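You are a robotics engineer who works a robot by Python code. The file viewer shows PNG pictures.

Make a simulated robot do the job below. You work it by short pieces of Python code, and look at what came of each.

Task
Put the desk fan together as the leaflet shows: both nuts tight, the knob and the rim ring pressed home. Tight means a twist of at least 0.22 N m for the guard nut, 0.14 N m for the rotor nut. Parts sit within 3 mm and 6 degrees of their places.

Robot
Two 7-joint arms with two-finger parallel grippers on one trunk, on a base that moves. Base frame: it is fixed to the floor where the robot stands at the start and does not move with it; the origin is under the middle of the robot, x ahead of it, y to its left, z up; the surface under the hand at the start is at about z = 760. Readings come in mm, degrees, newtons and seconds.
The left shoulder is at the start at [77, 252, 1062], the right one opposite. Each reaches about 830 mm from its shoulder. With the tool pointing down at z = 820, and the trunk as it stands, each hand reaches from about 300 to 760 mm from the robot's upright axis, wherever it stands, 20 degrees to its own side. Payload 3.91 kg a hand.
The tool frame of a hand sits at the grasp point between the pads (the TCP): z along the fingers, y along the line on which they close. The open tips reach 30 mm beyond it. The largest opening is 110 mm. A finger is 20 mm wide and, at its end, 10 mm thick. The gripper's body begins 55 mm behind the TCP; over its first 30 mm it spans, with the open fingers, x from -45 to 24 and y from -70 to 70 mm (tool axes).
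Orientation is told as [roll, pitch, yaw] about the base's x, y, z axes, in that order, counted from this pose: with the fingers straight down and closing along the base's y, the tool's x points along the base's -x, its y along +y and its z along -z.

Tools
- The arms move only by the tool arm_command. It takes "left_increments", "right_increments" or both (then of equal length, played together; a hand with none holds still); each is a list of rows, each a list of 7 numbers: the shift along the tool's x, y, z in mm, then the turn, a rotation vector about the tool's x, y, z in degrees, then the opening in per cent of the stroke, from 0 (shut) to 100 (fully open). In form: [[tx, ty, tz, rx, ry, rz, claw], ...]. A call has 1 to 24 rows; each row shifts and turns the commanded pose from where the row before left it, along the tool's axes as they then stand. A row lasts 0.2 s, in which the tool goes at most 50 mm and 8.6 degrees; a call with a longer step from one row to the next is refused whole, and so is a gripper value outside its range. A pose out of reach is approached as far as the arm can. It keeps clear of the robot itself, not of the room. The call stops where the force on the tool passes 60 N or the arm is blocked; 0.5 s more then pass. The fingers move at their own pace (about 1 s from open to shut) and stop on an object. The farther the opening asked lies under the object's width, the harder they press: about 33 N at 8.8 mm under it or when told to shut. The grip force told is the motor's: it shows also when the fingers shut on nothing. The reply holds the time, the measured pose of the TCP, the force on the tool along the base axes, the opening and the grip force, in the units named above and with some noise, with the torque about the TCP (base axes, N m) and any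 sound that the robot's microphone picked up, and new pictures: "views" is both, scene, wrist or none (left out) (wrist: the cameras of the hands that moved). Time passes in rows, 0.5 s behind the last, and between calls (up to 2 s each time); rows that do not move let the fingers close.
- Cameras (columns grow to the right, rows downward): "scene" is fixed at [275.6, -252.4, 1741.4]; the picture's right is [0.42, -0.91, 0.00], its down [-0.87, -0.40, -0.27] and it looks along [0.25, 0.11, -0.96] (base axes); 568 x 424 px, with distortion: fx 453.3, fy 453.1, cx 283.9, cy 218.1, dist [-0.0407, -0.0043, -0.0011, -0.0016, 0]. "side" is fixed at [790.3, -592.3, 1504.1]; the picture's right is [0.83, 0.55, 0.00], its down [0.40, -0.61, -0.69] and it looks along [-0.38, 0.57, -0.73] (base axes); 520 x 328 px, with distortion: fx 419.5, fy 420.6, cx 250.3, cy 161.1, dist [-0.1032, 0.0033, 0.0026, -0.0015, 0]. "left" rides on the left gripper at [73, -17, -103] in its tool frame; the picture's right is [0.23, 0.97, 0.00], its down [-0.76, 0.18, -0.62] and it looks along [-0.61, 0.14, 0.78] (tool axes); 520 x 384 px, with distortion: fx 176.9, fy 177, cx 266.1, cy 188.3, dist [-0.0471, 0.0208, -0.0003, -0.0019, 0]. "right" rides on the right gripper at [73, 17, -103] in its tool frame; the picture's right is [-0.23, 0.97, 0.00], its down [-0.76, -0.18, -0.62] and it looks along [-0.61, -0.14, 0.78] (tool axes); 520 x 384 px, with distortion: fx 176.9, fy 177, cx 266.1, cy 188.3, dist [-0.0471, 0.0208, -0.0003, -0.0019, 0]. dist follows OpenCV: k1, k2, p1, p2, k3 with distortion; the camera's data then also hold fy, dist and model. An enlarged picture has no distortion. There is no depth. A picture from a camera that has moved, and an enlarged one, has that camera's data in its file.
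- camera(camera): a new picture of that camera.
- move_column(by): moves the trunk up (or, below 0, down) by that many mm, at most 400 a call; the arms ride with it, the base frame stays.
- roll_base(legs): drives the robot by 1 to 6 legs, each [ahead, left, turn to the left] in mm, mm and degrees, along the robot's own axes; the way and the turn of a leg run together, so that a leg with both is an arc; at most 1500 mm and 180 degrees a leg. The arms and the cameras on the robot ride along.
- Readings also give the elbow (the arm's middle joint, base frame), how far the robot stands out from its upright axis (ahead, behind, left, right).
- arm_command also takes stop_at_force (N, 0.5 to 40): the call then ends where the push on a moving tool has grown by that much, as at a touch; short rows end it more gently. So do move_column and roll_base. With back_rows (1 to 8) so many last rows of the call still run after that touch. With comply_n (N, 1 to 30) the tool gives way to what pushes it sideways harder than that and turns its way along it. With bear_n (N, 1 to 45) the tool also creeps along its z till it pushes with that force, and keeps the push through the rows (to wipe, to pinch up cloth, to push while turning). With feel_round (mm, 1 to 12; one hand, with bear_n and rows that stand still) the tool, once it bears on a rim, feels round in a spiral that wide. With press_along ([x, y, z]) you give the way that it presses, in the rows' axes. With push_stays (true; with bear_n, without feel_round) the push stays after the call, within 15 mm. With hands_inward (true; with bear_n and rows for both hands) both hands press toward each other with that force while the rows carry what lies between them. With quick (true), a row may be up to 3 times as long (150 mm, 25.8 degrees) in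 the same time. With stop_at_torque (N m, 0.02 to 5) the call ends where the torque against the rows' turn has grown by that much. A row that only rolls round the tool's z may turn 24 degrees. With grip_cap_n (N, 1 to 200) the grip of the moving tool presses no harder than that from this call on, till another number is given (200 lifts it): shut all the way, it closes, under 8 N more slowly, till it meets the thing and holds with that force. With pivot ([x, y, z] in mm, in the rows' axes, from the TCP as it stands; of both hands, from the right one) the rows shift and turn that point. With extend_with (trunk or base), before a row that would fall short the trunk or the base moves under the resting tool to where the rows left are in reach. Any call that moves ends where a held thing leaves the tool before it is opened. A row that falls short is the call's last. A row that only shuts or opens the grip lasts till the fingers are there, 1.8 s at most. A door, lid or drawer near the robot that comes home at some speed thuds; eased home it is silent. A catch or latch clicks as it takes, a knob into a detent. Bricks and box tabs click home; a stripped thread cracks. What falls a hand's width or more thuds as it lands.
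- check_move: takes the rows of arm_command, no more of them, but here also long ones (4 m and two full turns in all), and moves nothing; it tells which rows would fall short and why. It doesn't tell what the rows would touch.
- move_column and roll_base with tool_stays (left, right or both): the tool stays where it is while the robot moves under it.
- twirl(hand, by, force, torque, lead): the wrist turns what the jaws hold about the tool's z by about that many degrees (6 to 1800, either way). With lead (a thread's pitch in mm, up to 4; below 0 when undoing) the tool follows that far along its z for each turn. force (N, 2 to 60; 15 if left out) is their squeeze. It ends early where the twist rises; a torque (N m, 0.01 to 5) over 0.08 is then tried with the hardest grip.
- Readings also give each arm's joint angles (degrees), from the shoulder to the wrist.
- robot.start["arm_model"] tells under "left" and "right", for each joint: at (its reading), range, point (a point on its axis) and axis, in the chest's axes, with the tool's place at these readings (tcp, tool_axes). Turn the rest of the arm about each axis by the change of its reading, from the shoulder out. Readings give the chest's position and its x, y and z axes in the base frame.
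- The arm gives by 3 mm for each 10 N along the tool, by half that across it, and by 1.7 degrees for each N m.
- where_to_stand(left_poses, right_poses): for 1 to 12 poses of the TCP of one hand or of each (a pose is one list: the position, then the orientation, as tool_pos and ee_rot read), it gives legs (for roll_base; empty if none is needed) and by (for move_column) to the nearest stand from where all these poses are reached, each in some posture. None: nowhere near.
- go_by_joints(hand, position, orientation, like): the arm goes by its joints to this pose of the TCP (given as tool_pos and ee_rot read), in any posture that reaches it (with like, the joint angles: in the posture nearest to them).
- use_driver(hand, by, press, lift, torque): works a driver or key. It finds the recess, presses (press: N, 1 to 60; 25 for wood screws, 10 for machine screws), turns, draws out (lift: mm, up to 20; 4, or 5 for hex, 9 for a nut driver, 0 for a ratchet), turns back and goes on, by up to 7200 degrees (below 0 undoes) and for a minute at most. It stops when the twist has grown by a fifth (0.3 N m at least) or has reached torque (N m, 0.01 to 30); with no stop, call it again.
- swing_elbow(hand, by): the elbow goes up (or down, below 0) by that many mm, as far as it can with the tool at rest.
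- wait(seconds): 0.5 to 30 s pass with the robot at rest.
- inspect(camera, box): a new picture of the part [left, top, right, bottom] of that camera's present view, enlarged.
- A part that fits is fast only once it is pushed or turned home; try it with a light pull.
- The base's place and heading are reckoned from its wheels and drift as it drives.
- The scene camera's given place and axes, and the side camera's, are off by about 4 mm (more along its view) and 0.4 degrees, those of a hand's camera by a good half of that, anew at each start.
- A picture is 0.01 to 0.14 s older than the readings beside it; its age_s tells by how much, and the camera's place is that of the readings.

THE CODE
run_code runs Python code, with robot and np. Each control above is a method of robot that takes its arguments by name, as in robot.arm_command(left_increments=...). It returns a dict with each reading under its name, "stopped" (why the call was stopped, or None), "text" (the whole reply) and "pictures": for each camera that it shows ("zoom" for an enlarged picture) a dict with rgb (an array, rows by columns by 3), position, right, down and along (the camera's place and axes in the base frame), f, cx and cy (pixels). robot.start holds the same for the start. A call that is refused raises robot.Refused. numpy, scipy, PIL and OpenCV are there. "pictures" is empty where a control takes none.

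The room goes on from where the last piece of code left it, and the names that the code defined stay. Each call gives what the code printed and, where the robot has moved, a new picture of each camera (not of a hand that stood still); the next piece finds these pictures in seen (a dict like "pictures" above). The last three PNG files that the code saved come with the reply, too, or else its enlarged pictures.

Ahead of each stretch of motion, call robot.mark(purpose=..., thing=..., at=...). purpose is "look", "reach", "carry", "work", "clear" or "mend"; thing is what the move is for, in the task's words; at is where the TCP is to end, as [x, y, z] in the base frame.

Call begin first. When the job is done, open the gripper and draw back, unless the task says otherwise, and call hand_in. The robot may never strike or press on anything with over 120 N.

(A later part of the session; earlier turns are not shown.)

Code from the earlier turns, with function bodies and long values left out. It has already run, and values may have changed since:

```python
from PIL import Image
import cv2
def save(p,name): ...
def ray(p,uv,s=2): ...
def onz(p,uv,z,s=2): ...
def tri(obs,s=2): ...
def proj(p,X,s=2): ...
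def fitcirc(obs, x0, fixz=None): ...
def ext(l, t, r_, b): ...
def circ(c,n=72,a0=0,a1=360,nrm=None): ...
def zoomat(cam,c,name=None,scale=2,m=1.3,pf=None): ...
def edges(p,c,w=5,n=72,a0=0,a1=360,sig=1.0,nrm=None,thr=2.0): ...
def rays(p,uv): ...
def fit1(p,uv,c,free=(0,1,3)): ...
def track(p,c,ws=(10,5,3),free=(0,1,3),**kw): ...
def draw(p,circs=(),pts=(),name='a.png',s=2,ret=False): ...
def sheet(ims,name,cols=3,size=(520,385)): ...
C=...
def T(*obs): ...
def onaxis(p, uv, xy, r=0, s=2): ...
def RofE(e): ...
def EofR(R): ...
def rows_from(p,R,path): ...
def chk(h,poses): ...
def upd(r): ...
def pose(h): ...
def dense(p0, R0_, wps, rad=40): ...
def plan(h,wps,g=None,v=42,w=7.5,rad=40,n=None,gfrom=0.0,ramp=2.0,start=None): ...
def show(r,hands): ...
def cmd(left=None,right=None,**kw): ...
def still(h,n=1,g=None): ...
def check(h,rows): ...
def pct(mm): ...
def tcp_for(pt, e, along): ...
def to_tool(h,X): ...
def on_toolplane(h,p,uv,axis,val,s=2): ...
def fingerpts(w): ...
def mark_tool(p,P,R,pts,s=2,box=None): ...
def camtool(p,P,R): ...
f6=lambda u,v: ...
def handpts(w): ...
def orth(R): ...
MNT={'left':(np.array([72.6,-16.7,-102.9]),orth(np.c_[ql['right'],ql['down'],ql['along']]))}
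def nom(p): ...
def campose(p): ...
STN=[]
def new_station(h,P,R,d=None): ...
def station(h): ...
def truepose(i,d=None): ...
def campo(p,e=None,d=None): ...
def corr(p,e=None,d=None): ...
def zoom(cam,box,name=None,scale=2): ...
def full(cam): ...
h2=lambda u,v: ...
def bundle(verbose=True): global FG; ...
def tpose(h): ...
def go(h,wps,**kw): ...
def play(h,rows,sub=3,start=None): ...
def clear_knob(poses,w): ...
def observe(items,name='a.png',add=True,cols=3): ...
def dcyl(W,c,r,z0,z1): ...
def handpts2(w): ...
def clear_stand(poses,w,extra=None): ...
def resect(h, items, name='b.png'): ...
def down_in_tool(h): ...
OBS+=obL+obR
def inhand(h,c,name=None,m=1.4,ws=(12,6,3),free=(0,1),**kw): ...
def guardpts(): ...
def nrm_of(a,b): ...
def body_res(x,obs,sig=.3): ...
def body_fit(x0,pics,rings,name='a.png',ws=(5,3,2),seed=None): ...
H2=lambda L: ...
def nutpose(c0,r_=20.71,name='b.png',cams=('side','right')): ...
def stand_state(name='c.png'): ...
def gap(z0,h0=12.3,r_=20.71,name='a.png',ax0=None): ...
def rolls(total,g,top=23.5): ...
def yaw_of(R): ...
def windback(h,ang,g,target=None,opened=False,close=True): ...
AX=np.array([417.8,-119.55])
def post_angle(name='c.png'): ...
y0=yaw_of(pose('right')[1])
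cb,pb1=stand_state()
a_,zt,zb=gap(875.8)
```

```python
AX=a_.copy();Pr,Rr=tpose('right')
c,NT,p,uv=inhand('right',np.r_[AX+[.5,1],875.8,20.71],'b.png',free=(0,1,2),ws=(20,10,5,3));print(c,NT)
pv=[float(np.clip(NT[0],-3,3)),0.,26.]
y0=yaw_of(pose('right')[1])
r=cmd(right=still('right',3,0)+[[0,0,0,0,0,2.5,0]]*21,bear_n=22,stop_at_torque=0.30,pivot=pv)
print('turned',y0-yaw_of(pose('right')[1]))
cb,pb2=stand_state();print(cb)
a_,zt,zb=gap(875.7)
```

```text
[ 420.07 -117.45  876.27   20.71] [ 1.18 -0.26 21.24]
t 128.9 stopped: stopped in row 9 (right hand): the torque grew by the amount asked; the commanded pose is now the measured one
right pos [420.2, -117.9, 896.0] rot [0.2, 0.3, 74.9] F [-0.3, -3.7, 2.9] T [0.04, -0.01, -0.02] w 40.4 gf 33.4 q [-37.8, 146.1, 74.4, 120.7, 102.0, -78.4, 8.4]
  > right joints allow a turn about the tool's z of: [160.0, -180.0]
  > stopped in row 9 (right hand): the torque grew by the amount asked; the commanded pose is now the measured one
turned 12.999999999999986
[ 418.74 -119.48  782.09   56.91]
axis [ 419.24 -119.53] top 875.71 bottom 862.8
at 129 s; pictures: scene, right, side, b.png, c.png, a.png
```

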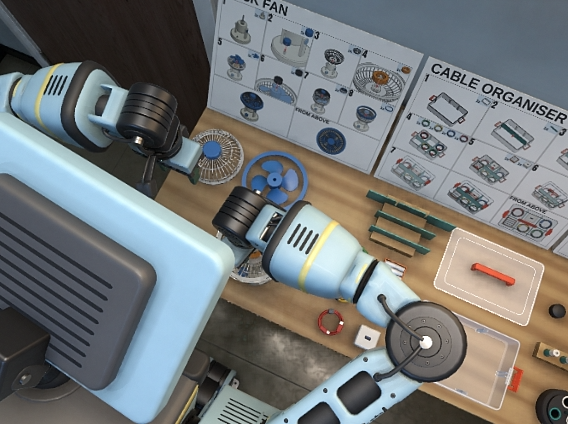

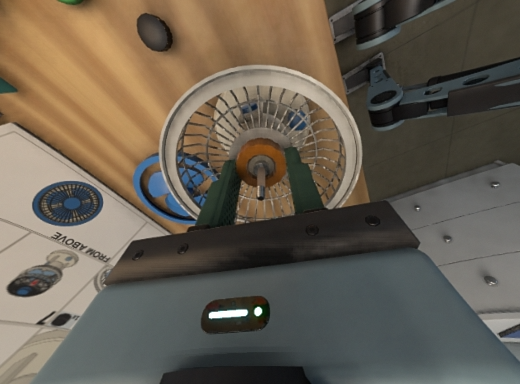

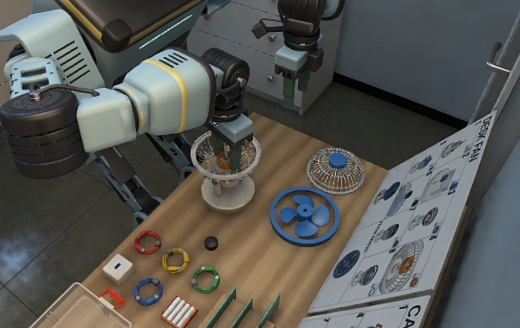

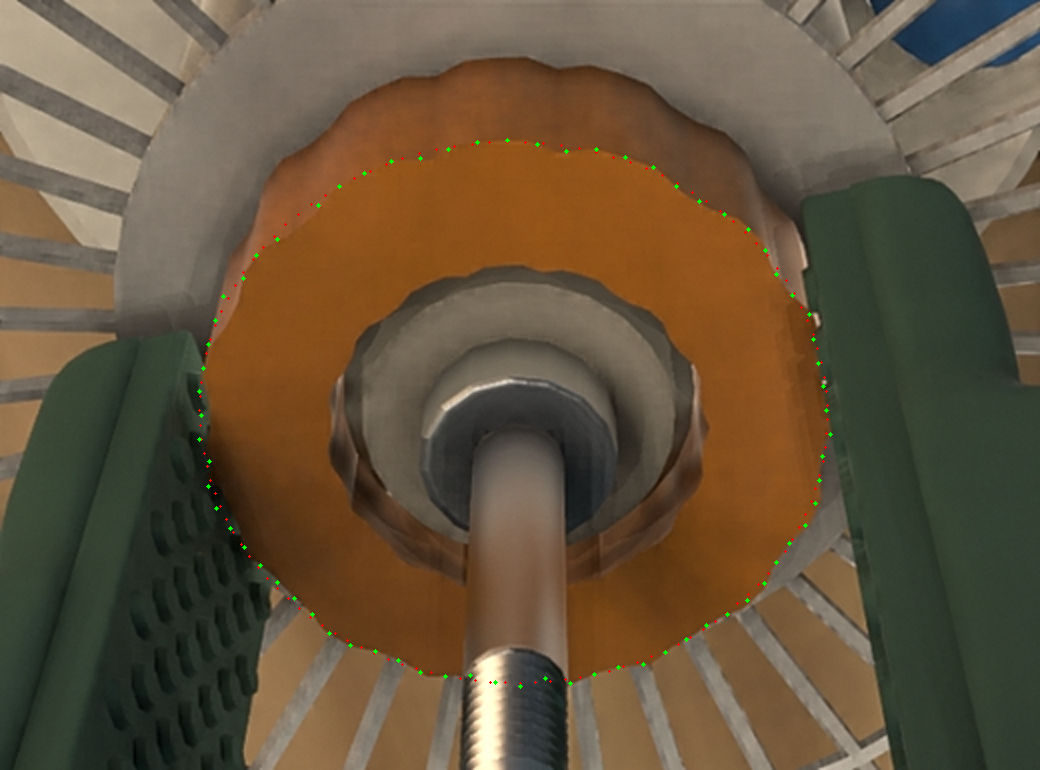

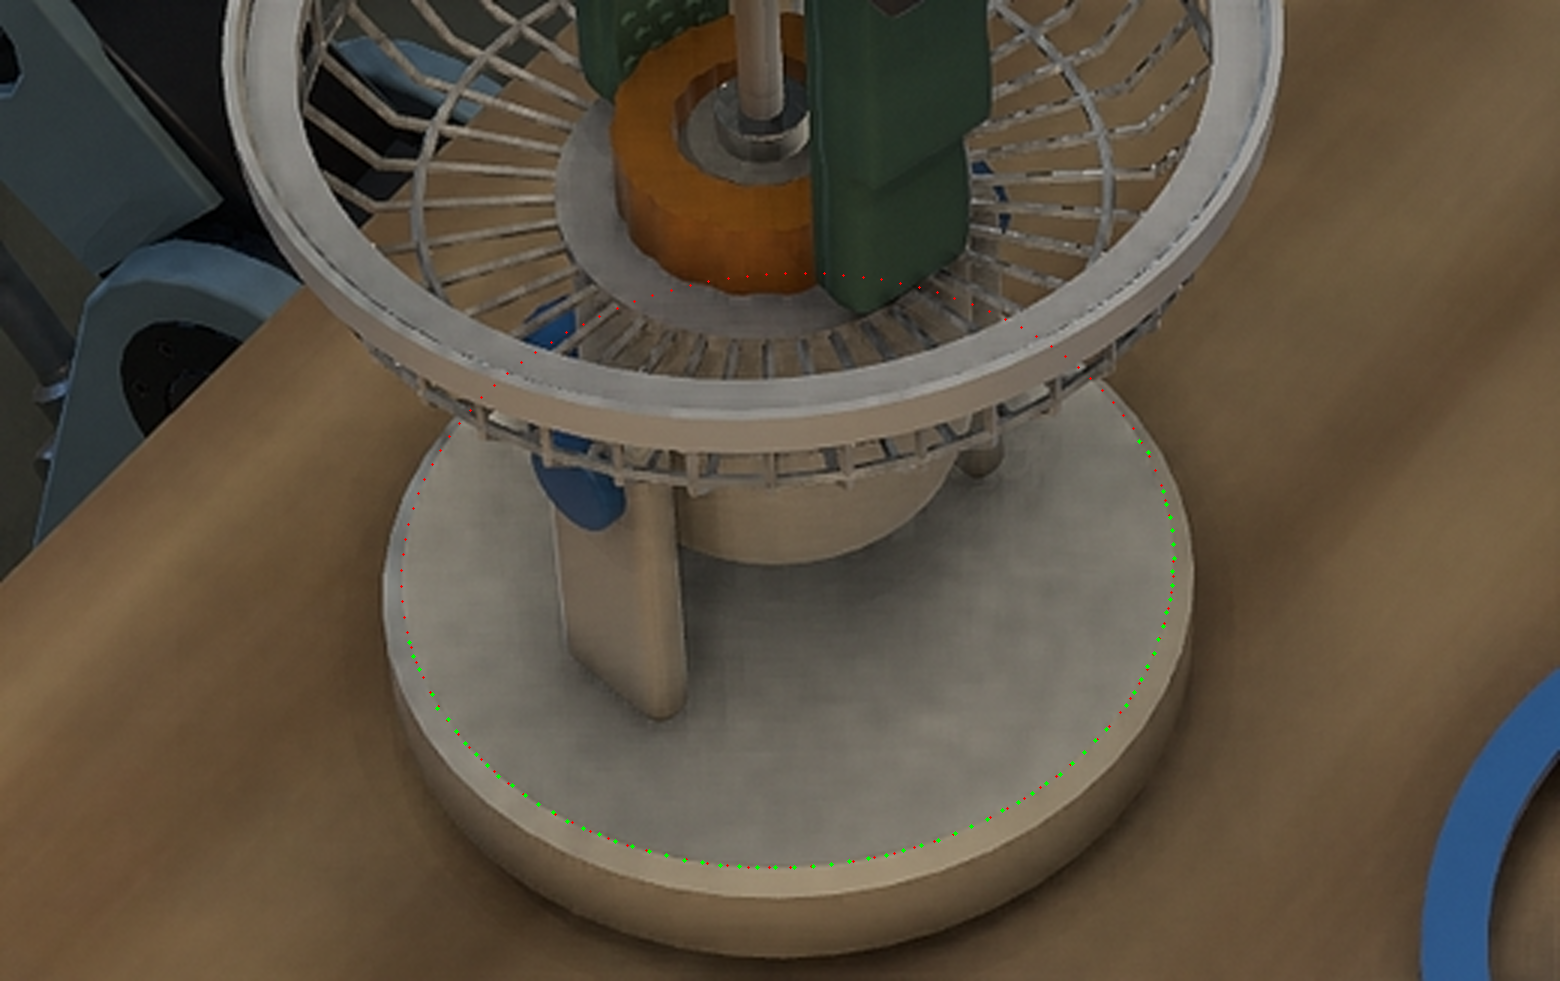

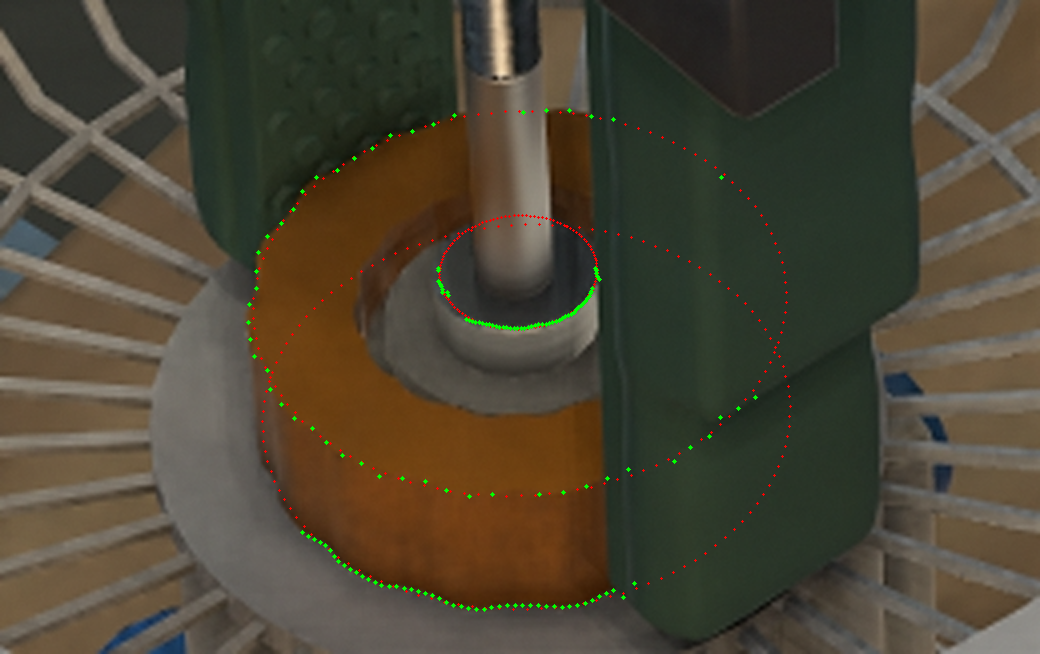

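```python
y0=yaw_of(pose('right')[1])
r=cmd(right=still('right',3,0)+[[0,0,0,0,0,1.5,0]]*3+still('right',4,0),bear_n=22,pivot=pv,push_stays=True)
print('turned',y0-yaw_of(pose('right')[1]))
r=upd(robot.wait(seconds=0.5));show(r,['right'])
cb,pb3=stand_state();print(cb)
```

```text
t 131.0 stopped: None
right pos [420.1, -117.7, 895.7] rot [-0.4, 0.3, 71.3] F [-2.5, -3.0, 21.6] T [-0.13, 0.03, 0.29] w 40.4 gf 33.2 q [-37.3, 146.3, 73.8, 120.9, 101.6, -77.9, 12.4]
  > right joints allow a turn about the tool's z of: [160.0, -180.0]
turned 3.6000000000000227
t 131.6 stopped: None
right pos [420.1, -117.7, 895.7] rot [-0.4, 0.3, 71.1] F [-0.8, -2.2, 20.2] T [-0.12, 0.07, 0.24] w 40.4 gf 33.1 q [-37.3, 146.3, 73.7, 120.9, 101.6, -77.9, 12.5]
[ 418.78 -119.45  782.09   56.91]
at 132 s; pictures: scene, right, side, c.png
```

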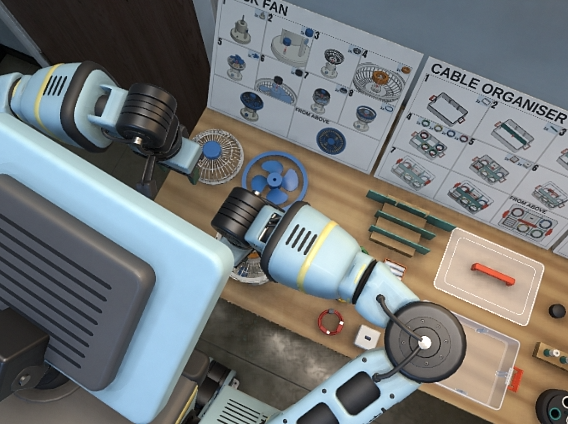

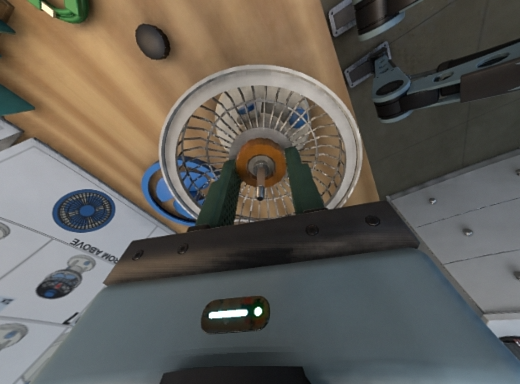

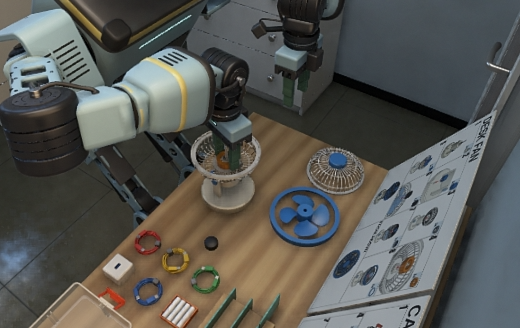

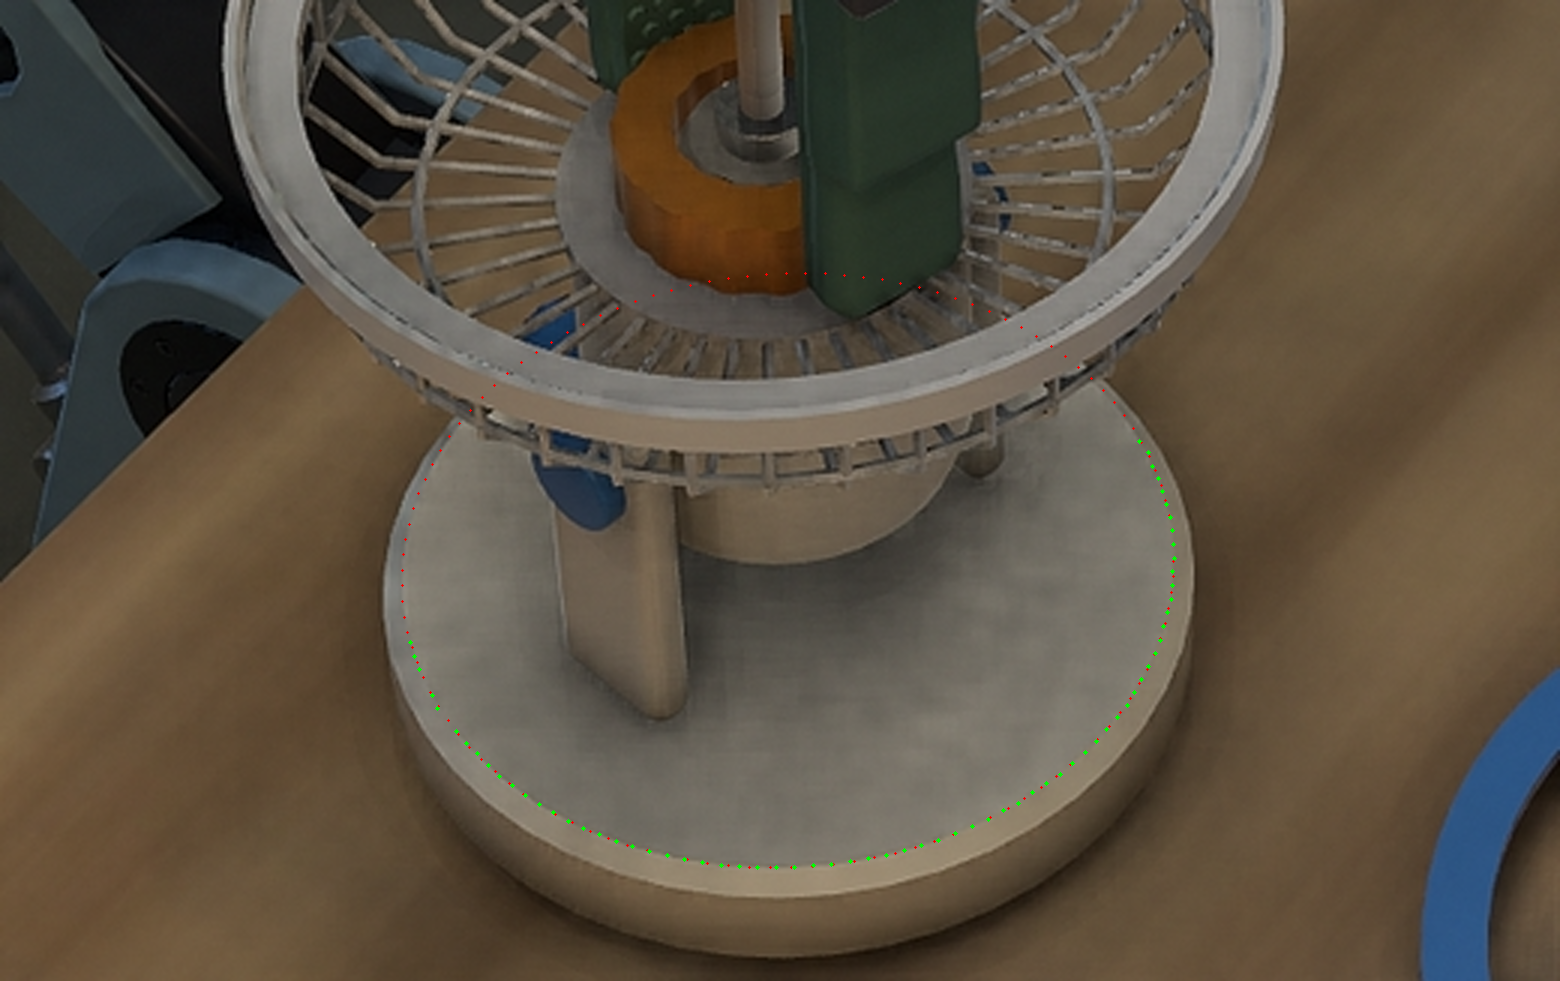

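```python
def flute_phase(p,ax,z,r0=20.7,a0=-150,a1=-40):
    uv=edges(p,np.r_[ax,z,r0],5,n=220,a0=a0,a1=a1,sig=.7,thr=1)
    o,d=rays(p,uv);X=o+d*((z-o[2])/d[:,2])[:,None];a=np.arctan2(X[:,1]-ax[1],X[:,0]-ax[0]);rr=np.hypot(X[:,0]-ax[0],X[:,1]-ax[1])
    best=[]
    for N in(12,14,16,18,20):
        A=np.c_[np.cos(N*a),np.sin(N*a),np.ones(len(a)),np.cos(a),np.sin(a)];s=np.linalg.lstsq(A,rr,rcond=None)[0]
        best.append((N,round(np.hypot(*s[:2]),2),round(np.degrees(np.arctan2(s[1],s[0]))/N,2)))
    return best
for p,a in[(pb1,[418.69,-119.51]),(pb2,[419.24,-119.53]),(pb3,[419.26,-119.52])]:
    print(flute_phase(p,np.array(a),862.8,a0=-120,a1=-35))
ims=[np.asarray(p['rgb'])[0:130,180:330].astype(np.uint8) for p in(pb1,pb2,pb3)]
Image.fromarray(cv2.resize(np.hstack(ims),None,fx=4,fy=4,interpolation=cv2.INTER_CUBIC)).save('a.png')
```

```text
[(12, np.float64(0.12), np.float64(9.47)), (14, np.float64(0.25), np.float64(-2.15)), (16, np.float64(0.27), np.float64(-10.95)), (18, np.float64(0.13), np.float64(2.46)), (20, np.float64(0.07), np.float64(1.06))]
[(12, np.float64(0.12), np.float64(-5.13)), (14, np.float64(0.26), np.float64(9.67)), (16, np.float64(0.28), np.float64(-0.63)), (18, np.float64(0.16), np.float64(-8.34)), (20, np.float64(0.06), np.float64(6.82))]
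[(12, np.float64(0.2), np.float64(-6.87)), (14, np.float64(0.19), np.float64(7.42)), (16, np.float64(0.2), np.float64(-4.9)), (18, np.float64(0.22), np.float64(7.49)), (20, np.float64(0.15), np.float64(1.68))]
at 132 s; pictures: a.png
```

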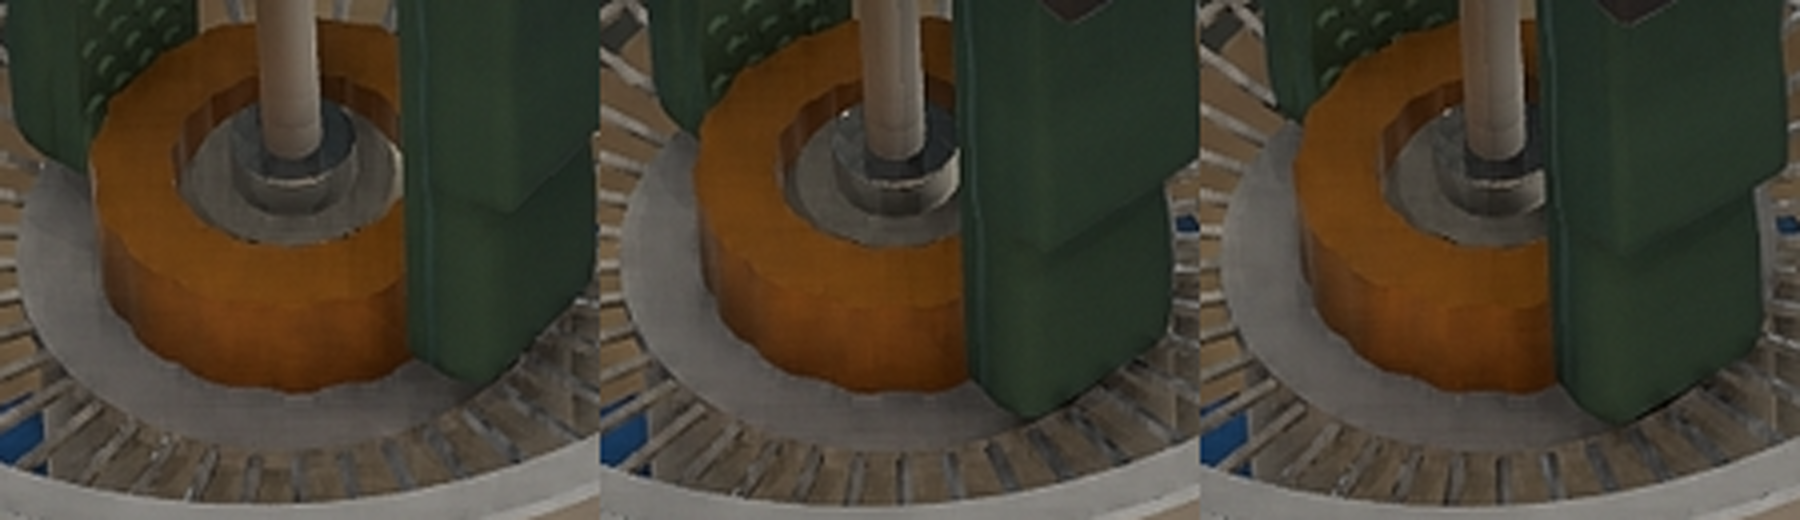

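```python
y0=yaw_of(pose('right')[1])
r=cmd(right=[[0,0,0,0,0,1.75,0]]*4+still('right',3,0),bear_n=22,pivot=pv,push_stays=True)
print('turned',y0-yaw_of(pose('right')[1]))
r=upd(robot.wait(seconds=0.5));show(r,['right'])
cb,pb4=stand_state();print(cb)
print(flute_phase(pb4,np.array([419.26,-119.52]),862.8,a0=-130,a1=-55),flute_phase(pb3,np.array([419.26,-119.52]),862.8,a0=-130,a1=-55))
```

```text
t 133.2 stopped: None
right pos [419.5, -117.6, 894.6] rot [-0.5, 0.4, 64.3] F [-2.2, -3.2, 21.7] T [-0.1, 0.05, 0.32] w 40.5 gf 32.8 q [-36.8, 146.7, 72.9, 120.7, 102.0, -77.3, 19.3]
  > right joints allow a turn about the tool's z of: [150.0, -190.0]
turned 6.799999999999983
t 133.7 stopped: None
right pos [419.5, -117.6, 894.6] rot [-0.3, 0.4, 64.1] F [-1.5, -3.4, 21.1] T [-0.13, 0.03, 0.34] w 40.5 gf 33.3 q [-36.8, 146.7, 72.9, 120.7, 102.0, -77.3, 19.3]
[ 418.79 -119.4   782.09   56.91]
[(12, np.float64(0.15), np.float64(-12.27)), (14, np.float64(0.24), np.float64(2.78)), (16, np.float64(0.27), np.float64(-8.48)), (18, np.float64(0.17), np.float64(3.15)), (20, np.float64(0.07), np.float64(-3.88))] [(12, np.float64(0.18), np.float64(-5.7)), (14, np.float64(0.26), np.float64(8.22)), (16, np.float64(0.26), np.float64(-4.01)), (18, np.float64(0.15), np.float64(6.71)), (20, np.float64(0.04), np.float64(0.94))]
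at 134 s; pictures: scene, right, side, c.png
```

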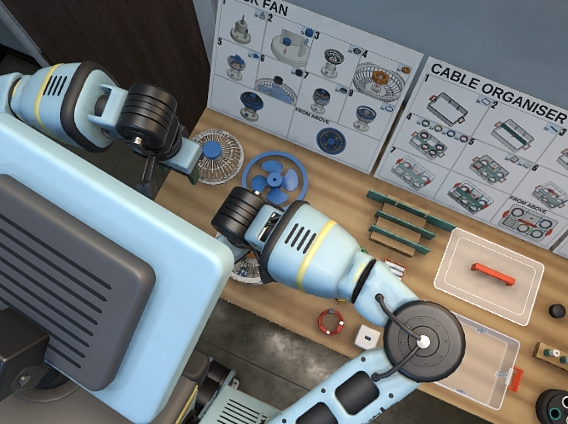

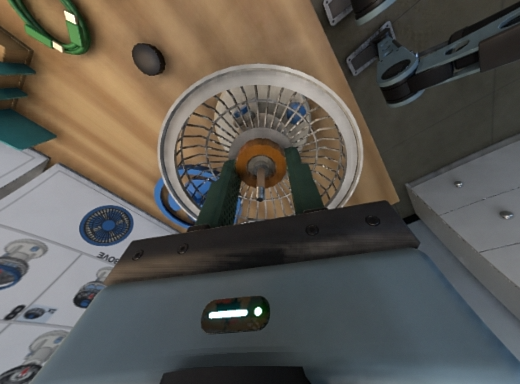

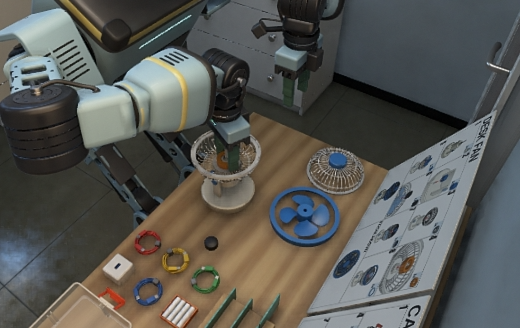

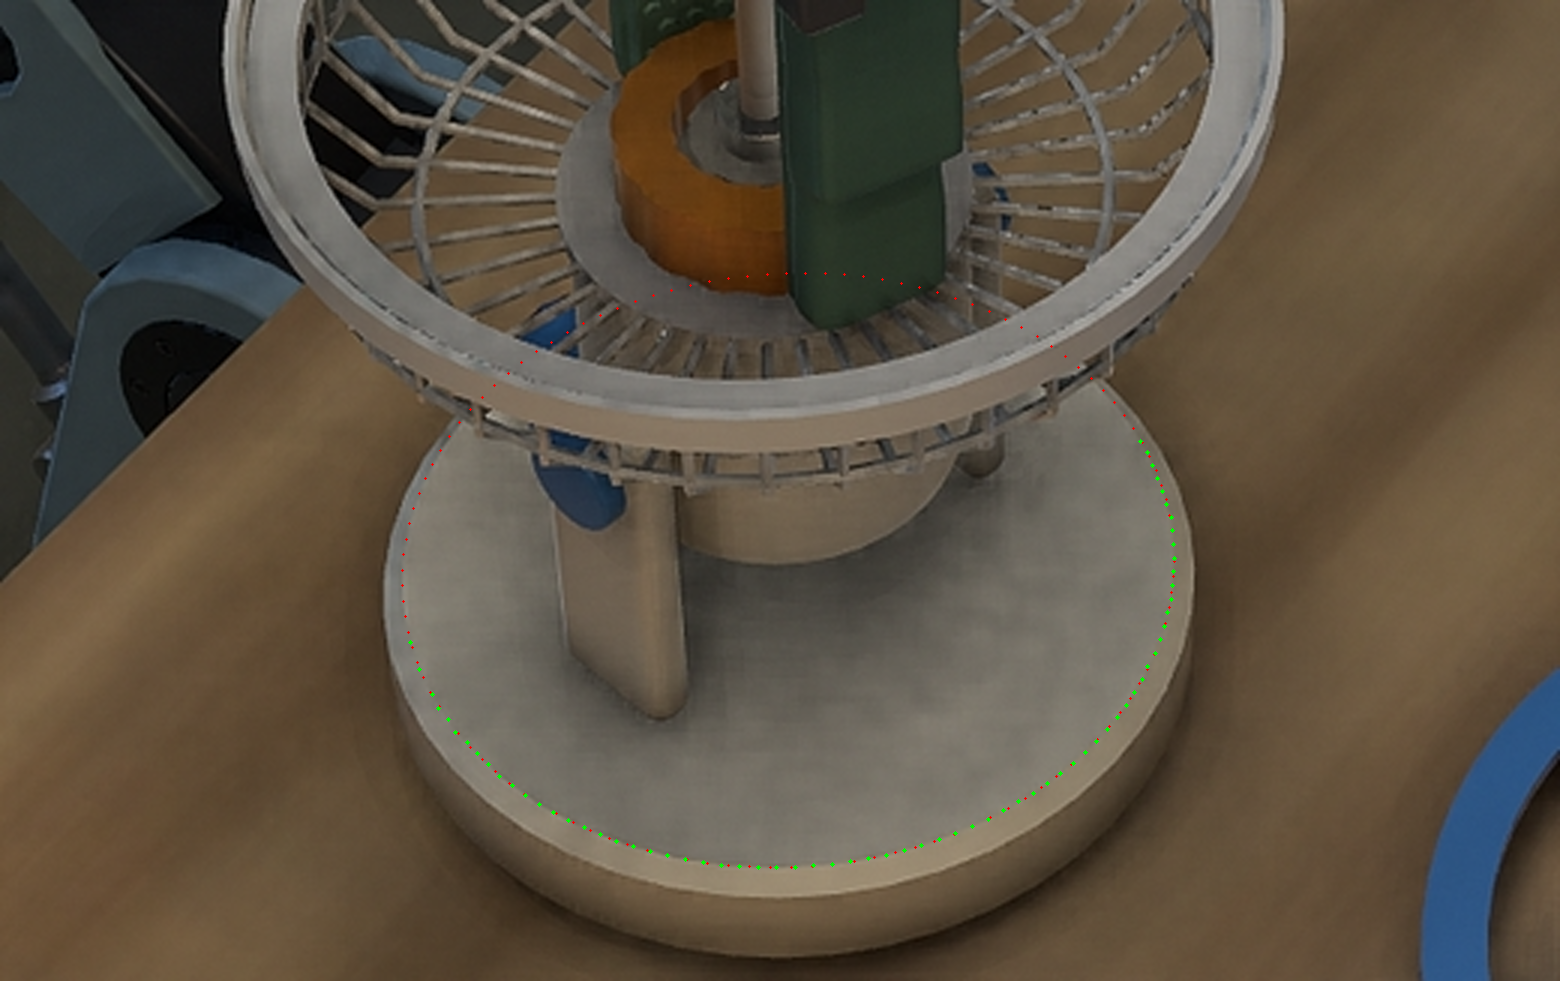

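```python
def campts(h):
    o,M=MNT[h];return np.array([o+M@np.array([a,b,c]) for a in(-16,0,16) for b in(-16,0,16) for c in(3,-14,-30)])
FANTOP=[895.]
def clear_fan(h,poses,w,extra=None,inner=False):
    H=np.r_[handpts2(w),campts(h)];out=[]
    if extra is not None: H=np.r_[H,extra]
    for P,R in poses:
        W=H@R.T+P
        d=[dcyl(W,AX,3,860,913.5),dcyl(W,AX,60,760,783),dcyl(W,AX,42,783,860)]
        if not inner: d.append(dcyl(W,AX,72.5,860,FANTOP[0]))
        out.append(min(d))
    return np.array(out)
def hands_gap(pl,pr,wl,wr):
    from scipy.spatial import cKDTree
    HL=np.r_[handpts2(wl),campts('left')];HR=np.r_[handpts2(wr),campts('right')]
    return np.array([cKDTree(HL@a[1].T+a[0]).query(HR@b[1].T+b[0])[0].min() for a,b in zip(pl,pr)])
AX=np.array([419.1,-119.45])
STN[station('right')]['d']=np.zeros(6)
Eb=[0,0,111];bg=np.r_[C['black'][:2],795.];Eh=[0,0,0];hg=np.r_[C['hub'][:2],807.5]
print(clear_fan('right',[(bg,RofE(Eb))],44),[(y,clear_fan('left',[(hg,RofE([0,0,y]))],48)) for y in(0,-15,-30)])
Pr,Rr=tpose('right')
up=np.r_[Pr[:2],962.]
st=(up,Rr)
rowsR=plan('right',[([462,-235,962],[0,0,100]),(bg+[0,0,90],Eb),(bg+[0,0,34],Eb)],g=pct(44),rad=30,v=38,start=st)
rowsL=go('left',[([575,-50,950],Eh),(hg+[0,0,75],Eh),(hg+[0,0,32],Eh)],g=pct(48),rad=40,n=len(rowsR))
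pr=play('right',rowsR,start=st);pl=play('left',rowsL)
print(len(rowsR),clear_fan('right',pr,52).min(),clear_fan('left',pl,52).min(),hands_gap(pl,pr,52,52).min())
check('left',rowsL+rows_from(hg+[0,0,32],RofE(Eh),[(hg,RofE(Eh),40)]))
check('right',rows_from(Pr,Rr,[(up,Rr,40)])+rowsR+rows_from(bg+[0,0,34],RofE(Eb),[(bg,RofE(Eb),40)]))
```

```text
[19.31] [(0, array([19.67])), (-15, array([19.26])), (-30, array([26.31]))]
11 20.9160902998858 41.13243650239976 58.19148740799615
12 rows: every row is in reach
13 rows: every row is in reach
at 134 s; pictures: scene, side
```

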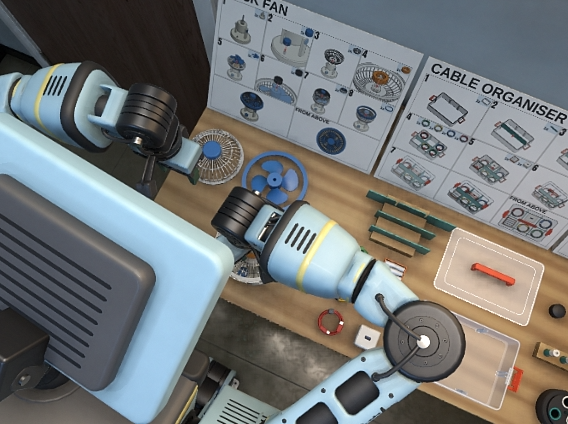

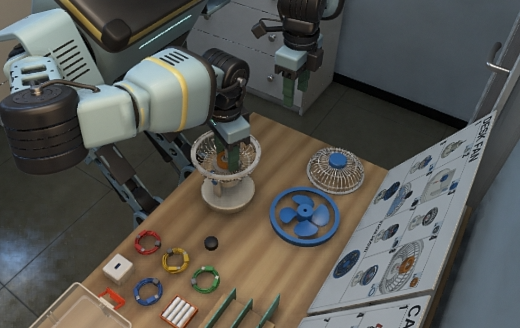

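```python
robot.mark(purpose='clear',thing='guard nut',at=[float(x) for x in up])
r=cmd(right=still('right',2,pct(54))+go('right',[(up,None)],g=pct(54),v=28))
if r['stopped'] is None and r['right_tool_pos'][2]>952:
    rowsR=go('right',[([462,-235,962],[0,0,100]),(bg+[0,0,90],Eb),(bg+[0,0,34],Eb)],g=pct(44),gfrom=.3,rad=30,v=38)
    rowsL=go('left',[([575,-50,950],Eh),(hg+[0,0,75],Eh),(hg+[0,0,32],Eh)],g=pct(48),rad=40,n=len(rowsR))
    robot.mark(purpose='reach',thing='rotor and rotor nut',at=[float(x) for x in hg])
    r=cmd(left=rowsL,right=rowsR)
```

```text
t 135.6 stopped: None
right pos [419.6, -118.3, 953.1] rot [0.0, 0.0, 63.6] F [0.0, 1.0, 0.1] T [-0.01, 0.02, -0.04] w 53.8 gf 0.1 q [-31.9, 145.5, 77.2, 119.1, 109.4, -81.9, 17.4]
  > right joints allow a turn about the tool's z of: [150.0, -190.0]
t 138.3 stopped: None
left pos [594.4, -81.8, 839.9] rot [0.2, 0.1, 0.0] F [-0.5, 0.6, -0.4] T [0.0, 0.02, -0.02] w 47.9 gf 0.1 q [120.7, -11.6, -92.5, 44.3, -89.8, 87.4, -124.0]
right pos [471.0, -251.3, 825.4] rot [0.5, 0.1, 110.9] F [0.3, -0.9, 0.2] T [-0.03, -0.02, 0.0] w 43.8 gf 0.0 q [-45.6, 128.1, 68.0, 114.5, 91.8, -76.0, -49.9]
  > left joints allow a turn about the tool's z of: [40.0, -290.0]
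  > right joints allow a turn about the tool's z of: [220.0, -120.0]
at 138 s; pictures: scene, right, left, side
```

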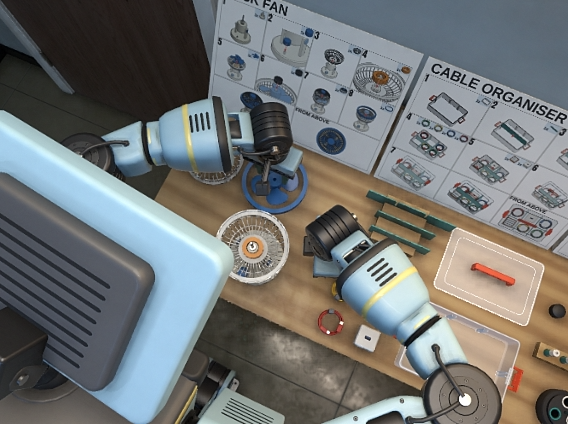

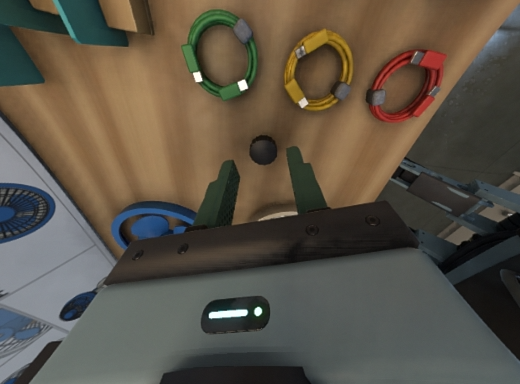

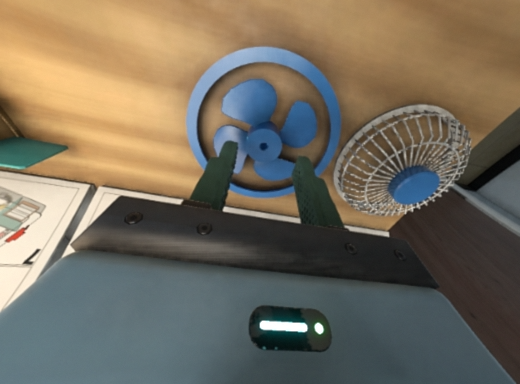

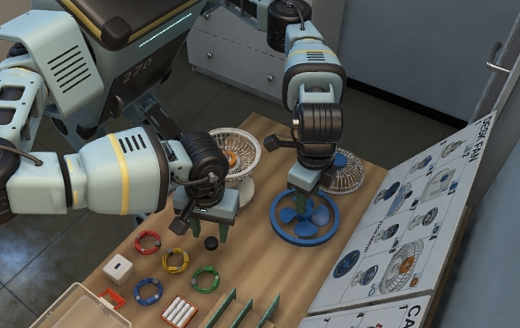

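```python
obL=resect('left',[('hub',),('ring_o',dict(ws=(6,3,2)))],'a.png')
obR=resect('right',[('black',dict(m=2.2,thr=1))],'b.png')
print(tpose('left')[0],tpose('right')[0])
def axis_now(name='c.png',cams=('scene','side'),z=913.0):
    ims=[];obs=[]
    for cam in cams:
        p=zoomat(cam,np.r_[AX,z,2],m=7);c,uv=track(p,np.r_[AX,z,2.0],ws=(14,7,3),free=(0,1));print('tip',cam,c,len(uv));ims.append(draw(p,[c],[uv],ret=True));obs.append(c)
    return obs,ims
obs,ims=axis_now(cams=('scene',))
p=zoomat('scene',np.r_[AX,894.8,71.3],m=1.12)
for cc in([*AX,894.8,71.3],[*AX,875.7,20.71],[*AX,878.9,6.1]):
    c,uv=track(p,cc,ws=(5,3,2));print(c)
ims.append(draw(p,[c],[uv],ret=True));sheet(ims,'c.png',2)
```

```text
hub [-0.02  0.04  0.   -0.  ] 70
ring_o [ 0.04 -0.05  0.    0.01] 62
station [-0.67  0.48  0.31  0.25  0.03  0.  ]
black [-0.    0.03  0.   -0.  ] 65
station [ 0.48 -0.87  1.58  0.04 -0.01  0.  ]
[593.73 -81.32 840.21] [ 471.48 -252.17  826.98]
tip scene [ 418.77 -119.3   913.      2.  ] 72
[ 418.35 -119.22  894.8    71.28]
[ 418.77 -119.46  875.7    20.67]
[ 418.71 -119.36  878.9     6.01]
at 138 s; pictures: a.png, b.png, c.png
```

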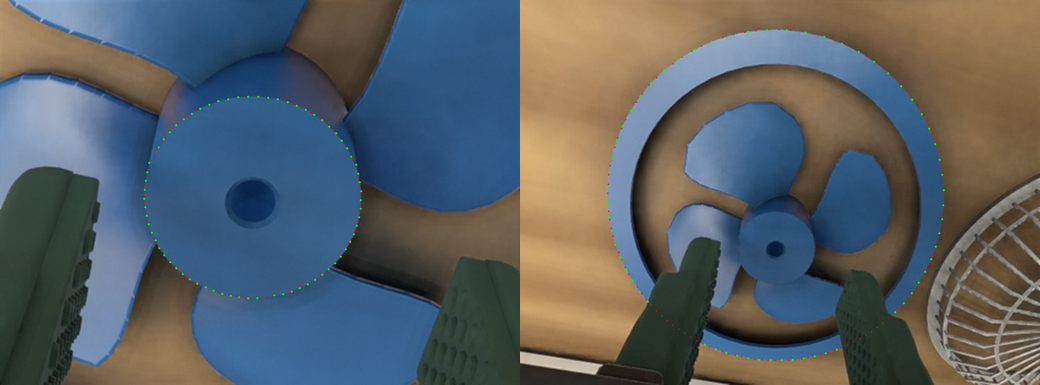

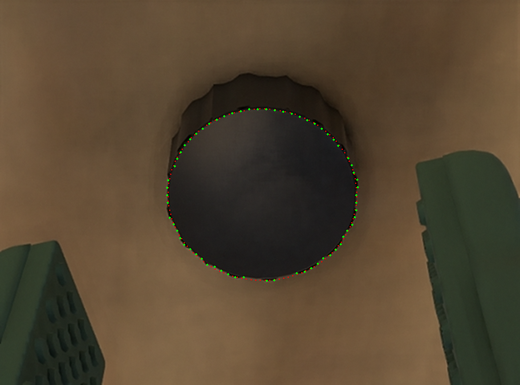

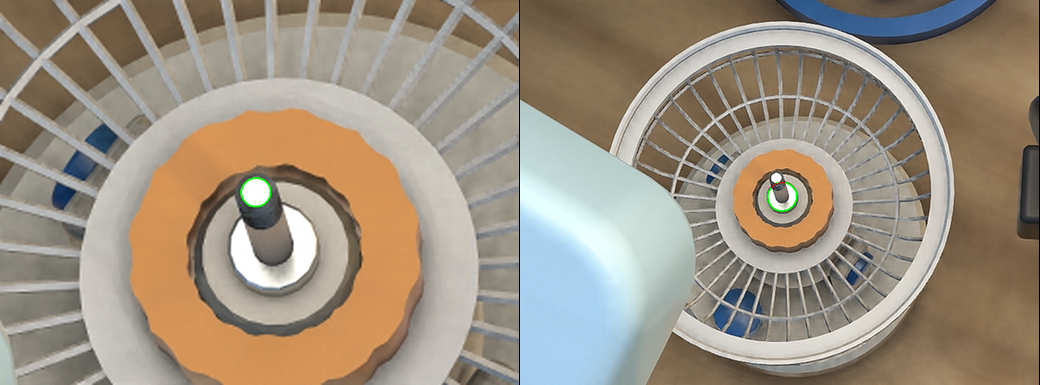

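```python
AX=np.array([418.75,-119.35]);OBS+=obL
C['g_o']=np.array([418.35,-119.2,894.8,71.28]);C['tip']=np.r_[AX,913.0,2.0];C['collar']=np.r_[AX,878.9,6.05];C['orange_f']=np.r_[AX,875.7,20.7]
rowsR=go('right',[(bg,Eb)],n=4)+still('right',1)+still('right',1,0)
rowsL=go('left',[(hg,Eh)],n=4)+still('left',1)+still('left',1,0)
robot.mark(purpose='reach',thing='rotor and rotor nut',at=[float(x) for x in hg])
r=cmd(left=rowsL,right=rowsR)
print(tpose('left')[0],hg,tpose('right')[0],bg)
c,HT,p,uv=inhand('left',C['hub'],'a.png',free=(0,1,2),m=1.8);print('hub',c,HT)
c,BT,p,uv=inhand('right',C['black'],'b.png',free=(0,1,2),m=1.8,thr=1);print('black',c,BT)
```

```text
t 140.2 stopped: None
left pos [596.2, -84.4, 806.6] rot [-0.2, -0.2, 0.0] F [-1.3, 1.1, 0.1] T [0.0, 0.0, 0.04] w 31.3 gf 32.9 q [117.5, -12.9, -93.8, 41.6, -91.2, 84.2, -125.2]
right pos [467.9, -247.3, 798.6] rot [0.0, 0.1, 110.9] F [-1.5, -0.4, -0.3] T [-0.02, 0.0, -0.04] w 26.6 gf 33.3 q [-48.1, 128.9, 65.8, 114.8, 88.2, -72.3, -48.0]
  > left joints allow a turn about the tool's z of: [40.0, -290.0]
  > right joints allow a turn about the tool's z of: [220.0, -120.0]
[595.53 -83.92 806.91] [594.46 -83.18 807.5 ] [ 468.38 -248.17  800.18] [ 469.55 -249.84  795.  ]
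hub [594.46 -83.87 786.03  16.96] [ 1.13  0.03 20.88]
black [ 469.34 -250.22  775.02   13.64] [ 2.22 -0.16 25.17]
at 140 s; pictures: scene, right, left, side, a.png, b.png
```

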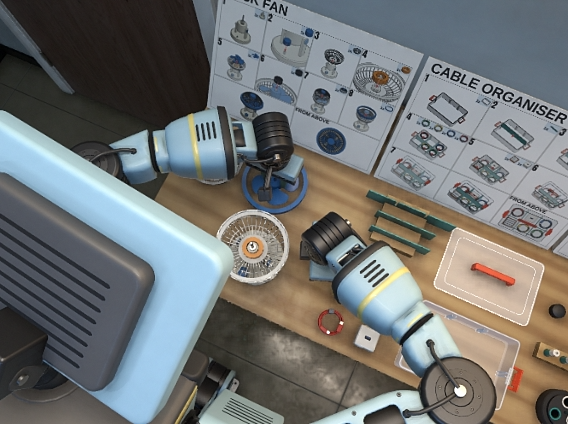

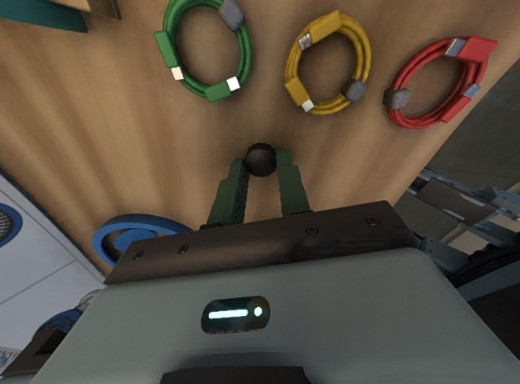

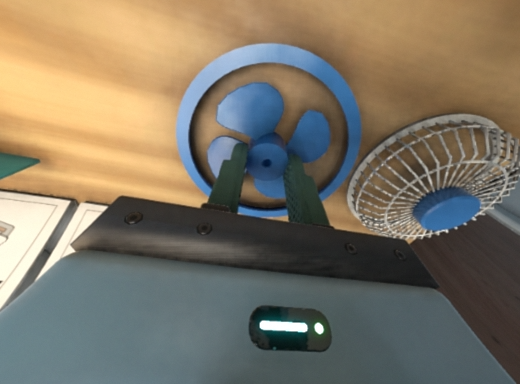

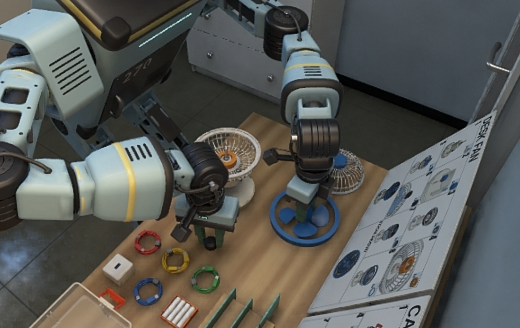

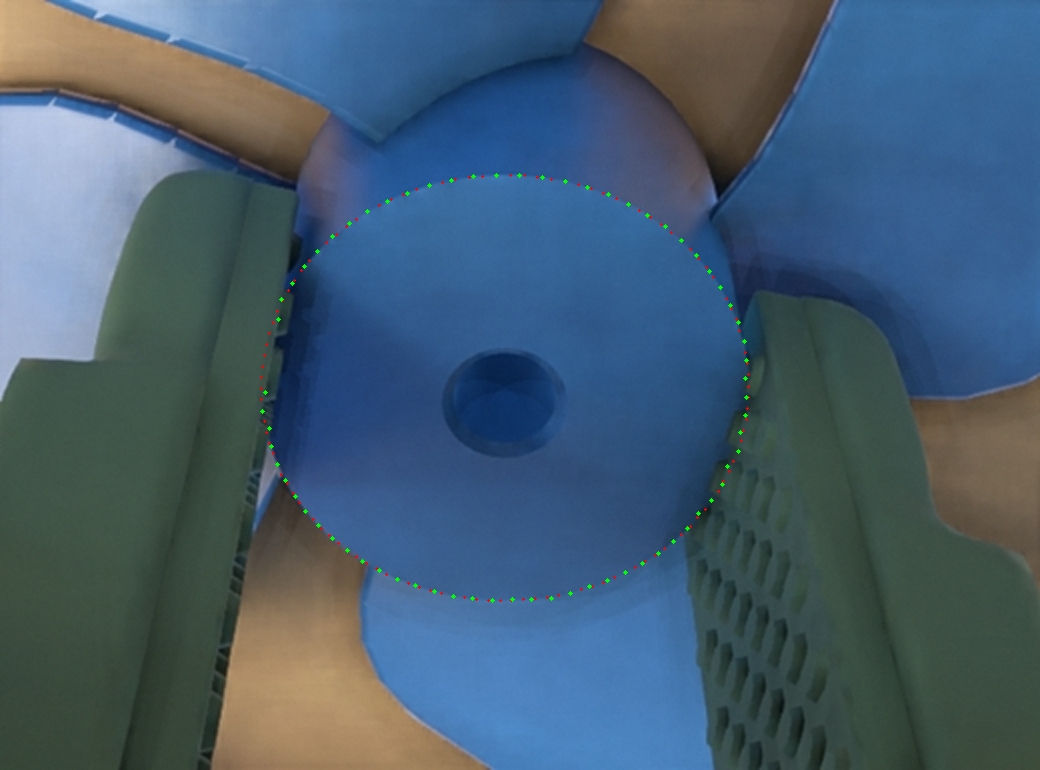

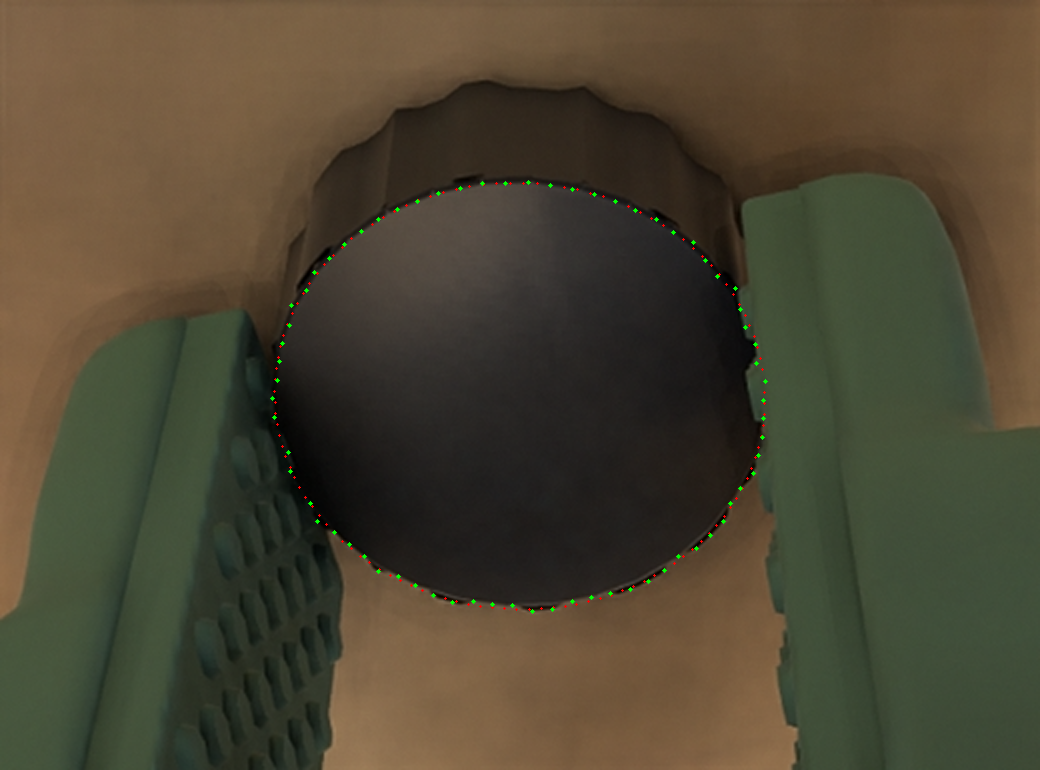

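```python
CM={'left':(np.array([595.5,-84.4,806.8]),RofE(Eh)),'right':(np.array([467.7,-247.5,797.5]),RofE(Eb))}
_cmd=cmd
def cmd(left=None,right=None,**kw):
    r=_cmd(left=left,right=right,**kw)
    for h,rows in(('left',left),('right',right)):
        if rows is None: continue
        if r['stopped'] or 'bear_n' in kw or 'pivot' in kw or 'comply_n' in kw: CM[h]=pose(h)
        else: CM[h]=play(h,rows,1,start=CM[h])[-1]
        print('   cmd',h,CM[h][0],'resid',pose(h)[0]-CM[h][0])
    return r
def goc(h,wps,**kw): return plan(h,wps,start=CM[h],**kw)
HH=25.6
ht=np.r_[AX,913+5+HH]-RofE(Eh)@HT;print(ht)
rowsL=goc('left',[([590,-85,925],Eh),([520,-100,980],Eh),(ht+[0,0,14],Eh),(ht,Eh)],rad=35,v=32,ramp=2.5)
rowsR=goc('right',[([470,-256,850],Eb),([470,-290,960],[0,0,130])],rad=35,n=len(rowsL))
rot=np.r_[circ([HT[0],0,HT[2]+HH,50],36),circ([HT[0],0,HT[2]+HH,17],24),circ([HT[0],0,HT[2]+HH,33],24)]
pl=play('left',rowsL,start=CM['left']);pr=play('right',rowsR,start=CM['right'])
a=clear_fan('left',pl,32,rot);b=clear_fan('right',pr,28);c_=hands_gap(pl,pr,32,28);print(len(rowsL),a,b.min(),c_.min())
t1=robot.check_move(left_increments=rowsL)['text'];t2=robot.check_move(right_increments=rowsR)['text'];print(t1,t2)
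if a.min()>8 and b.min()>12 and c_.min()>25 and t1.startswith('every') and t2.startswith('every'):
    robot.mark(purpose='carry',thing='rotor',at=[float(x) for x in ht-[0,0,39]])
    r=cmd(left=rowsL,right=rowsR)
```

```text
[ 419.88 -119.38  964.48]
13 [21.31 22.92 23.83 26.24 29.65 33.76 41.59 50.14 59.1  64.96 59.55 55.38 51.08 48.37 46.19 40.37 34.55 28.73 21.92 18.16 19.34 23.19 27.82 32.45 34.27 34.46
 27.87 21.82 19.24 19.49 19.   19.24 18.71 16.64 16.09 17.24 16.2  15.34 14.67] 16.895661074251237 25.511711116675823
every row is in reach every row is in reach
t 143.3 stopped: None
left pos [419.6, -118.8, 964.2] rot [-0.4, -0.1, 0.1] F [-0.4, -0.1, 0.5] T [0.01, -0.01, 0.0] w 31.3 gf 33.2 q [131.3, -5.8, -83.8, 85.6, -81.5, 95.5, -87.6]
right pos [467.2, -290.3, 960.9] rot [-0.1, 0.1, 129.9] F [0.7, 0.0, 0.3] T [0.01, 0.0, -0.03] w 26.6 gf 33.0 q [-33.3, 121.8, 75.2, 113.1, 104.0, -90.8, -76.6]
  > left joints allow a turn about the tool's z of: [80.0, -270.0]
  > right joints allow a turn about the tool's z of: [250.0, -90.0]
   cmd left [ 419.88 -119.38  964.48] resid [-0.28  0.58 -0.28]
   cmd right [ 470. -290.  960.] resid [-2.8 -0.3  0.9]
at 143 s; pictures: scene, right, left, side
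```

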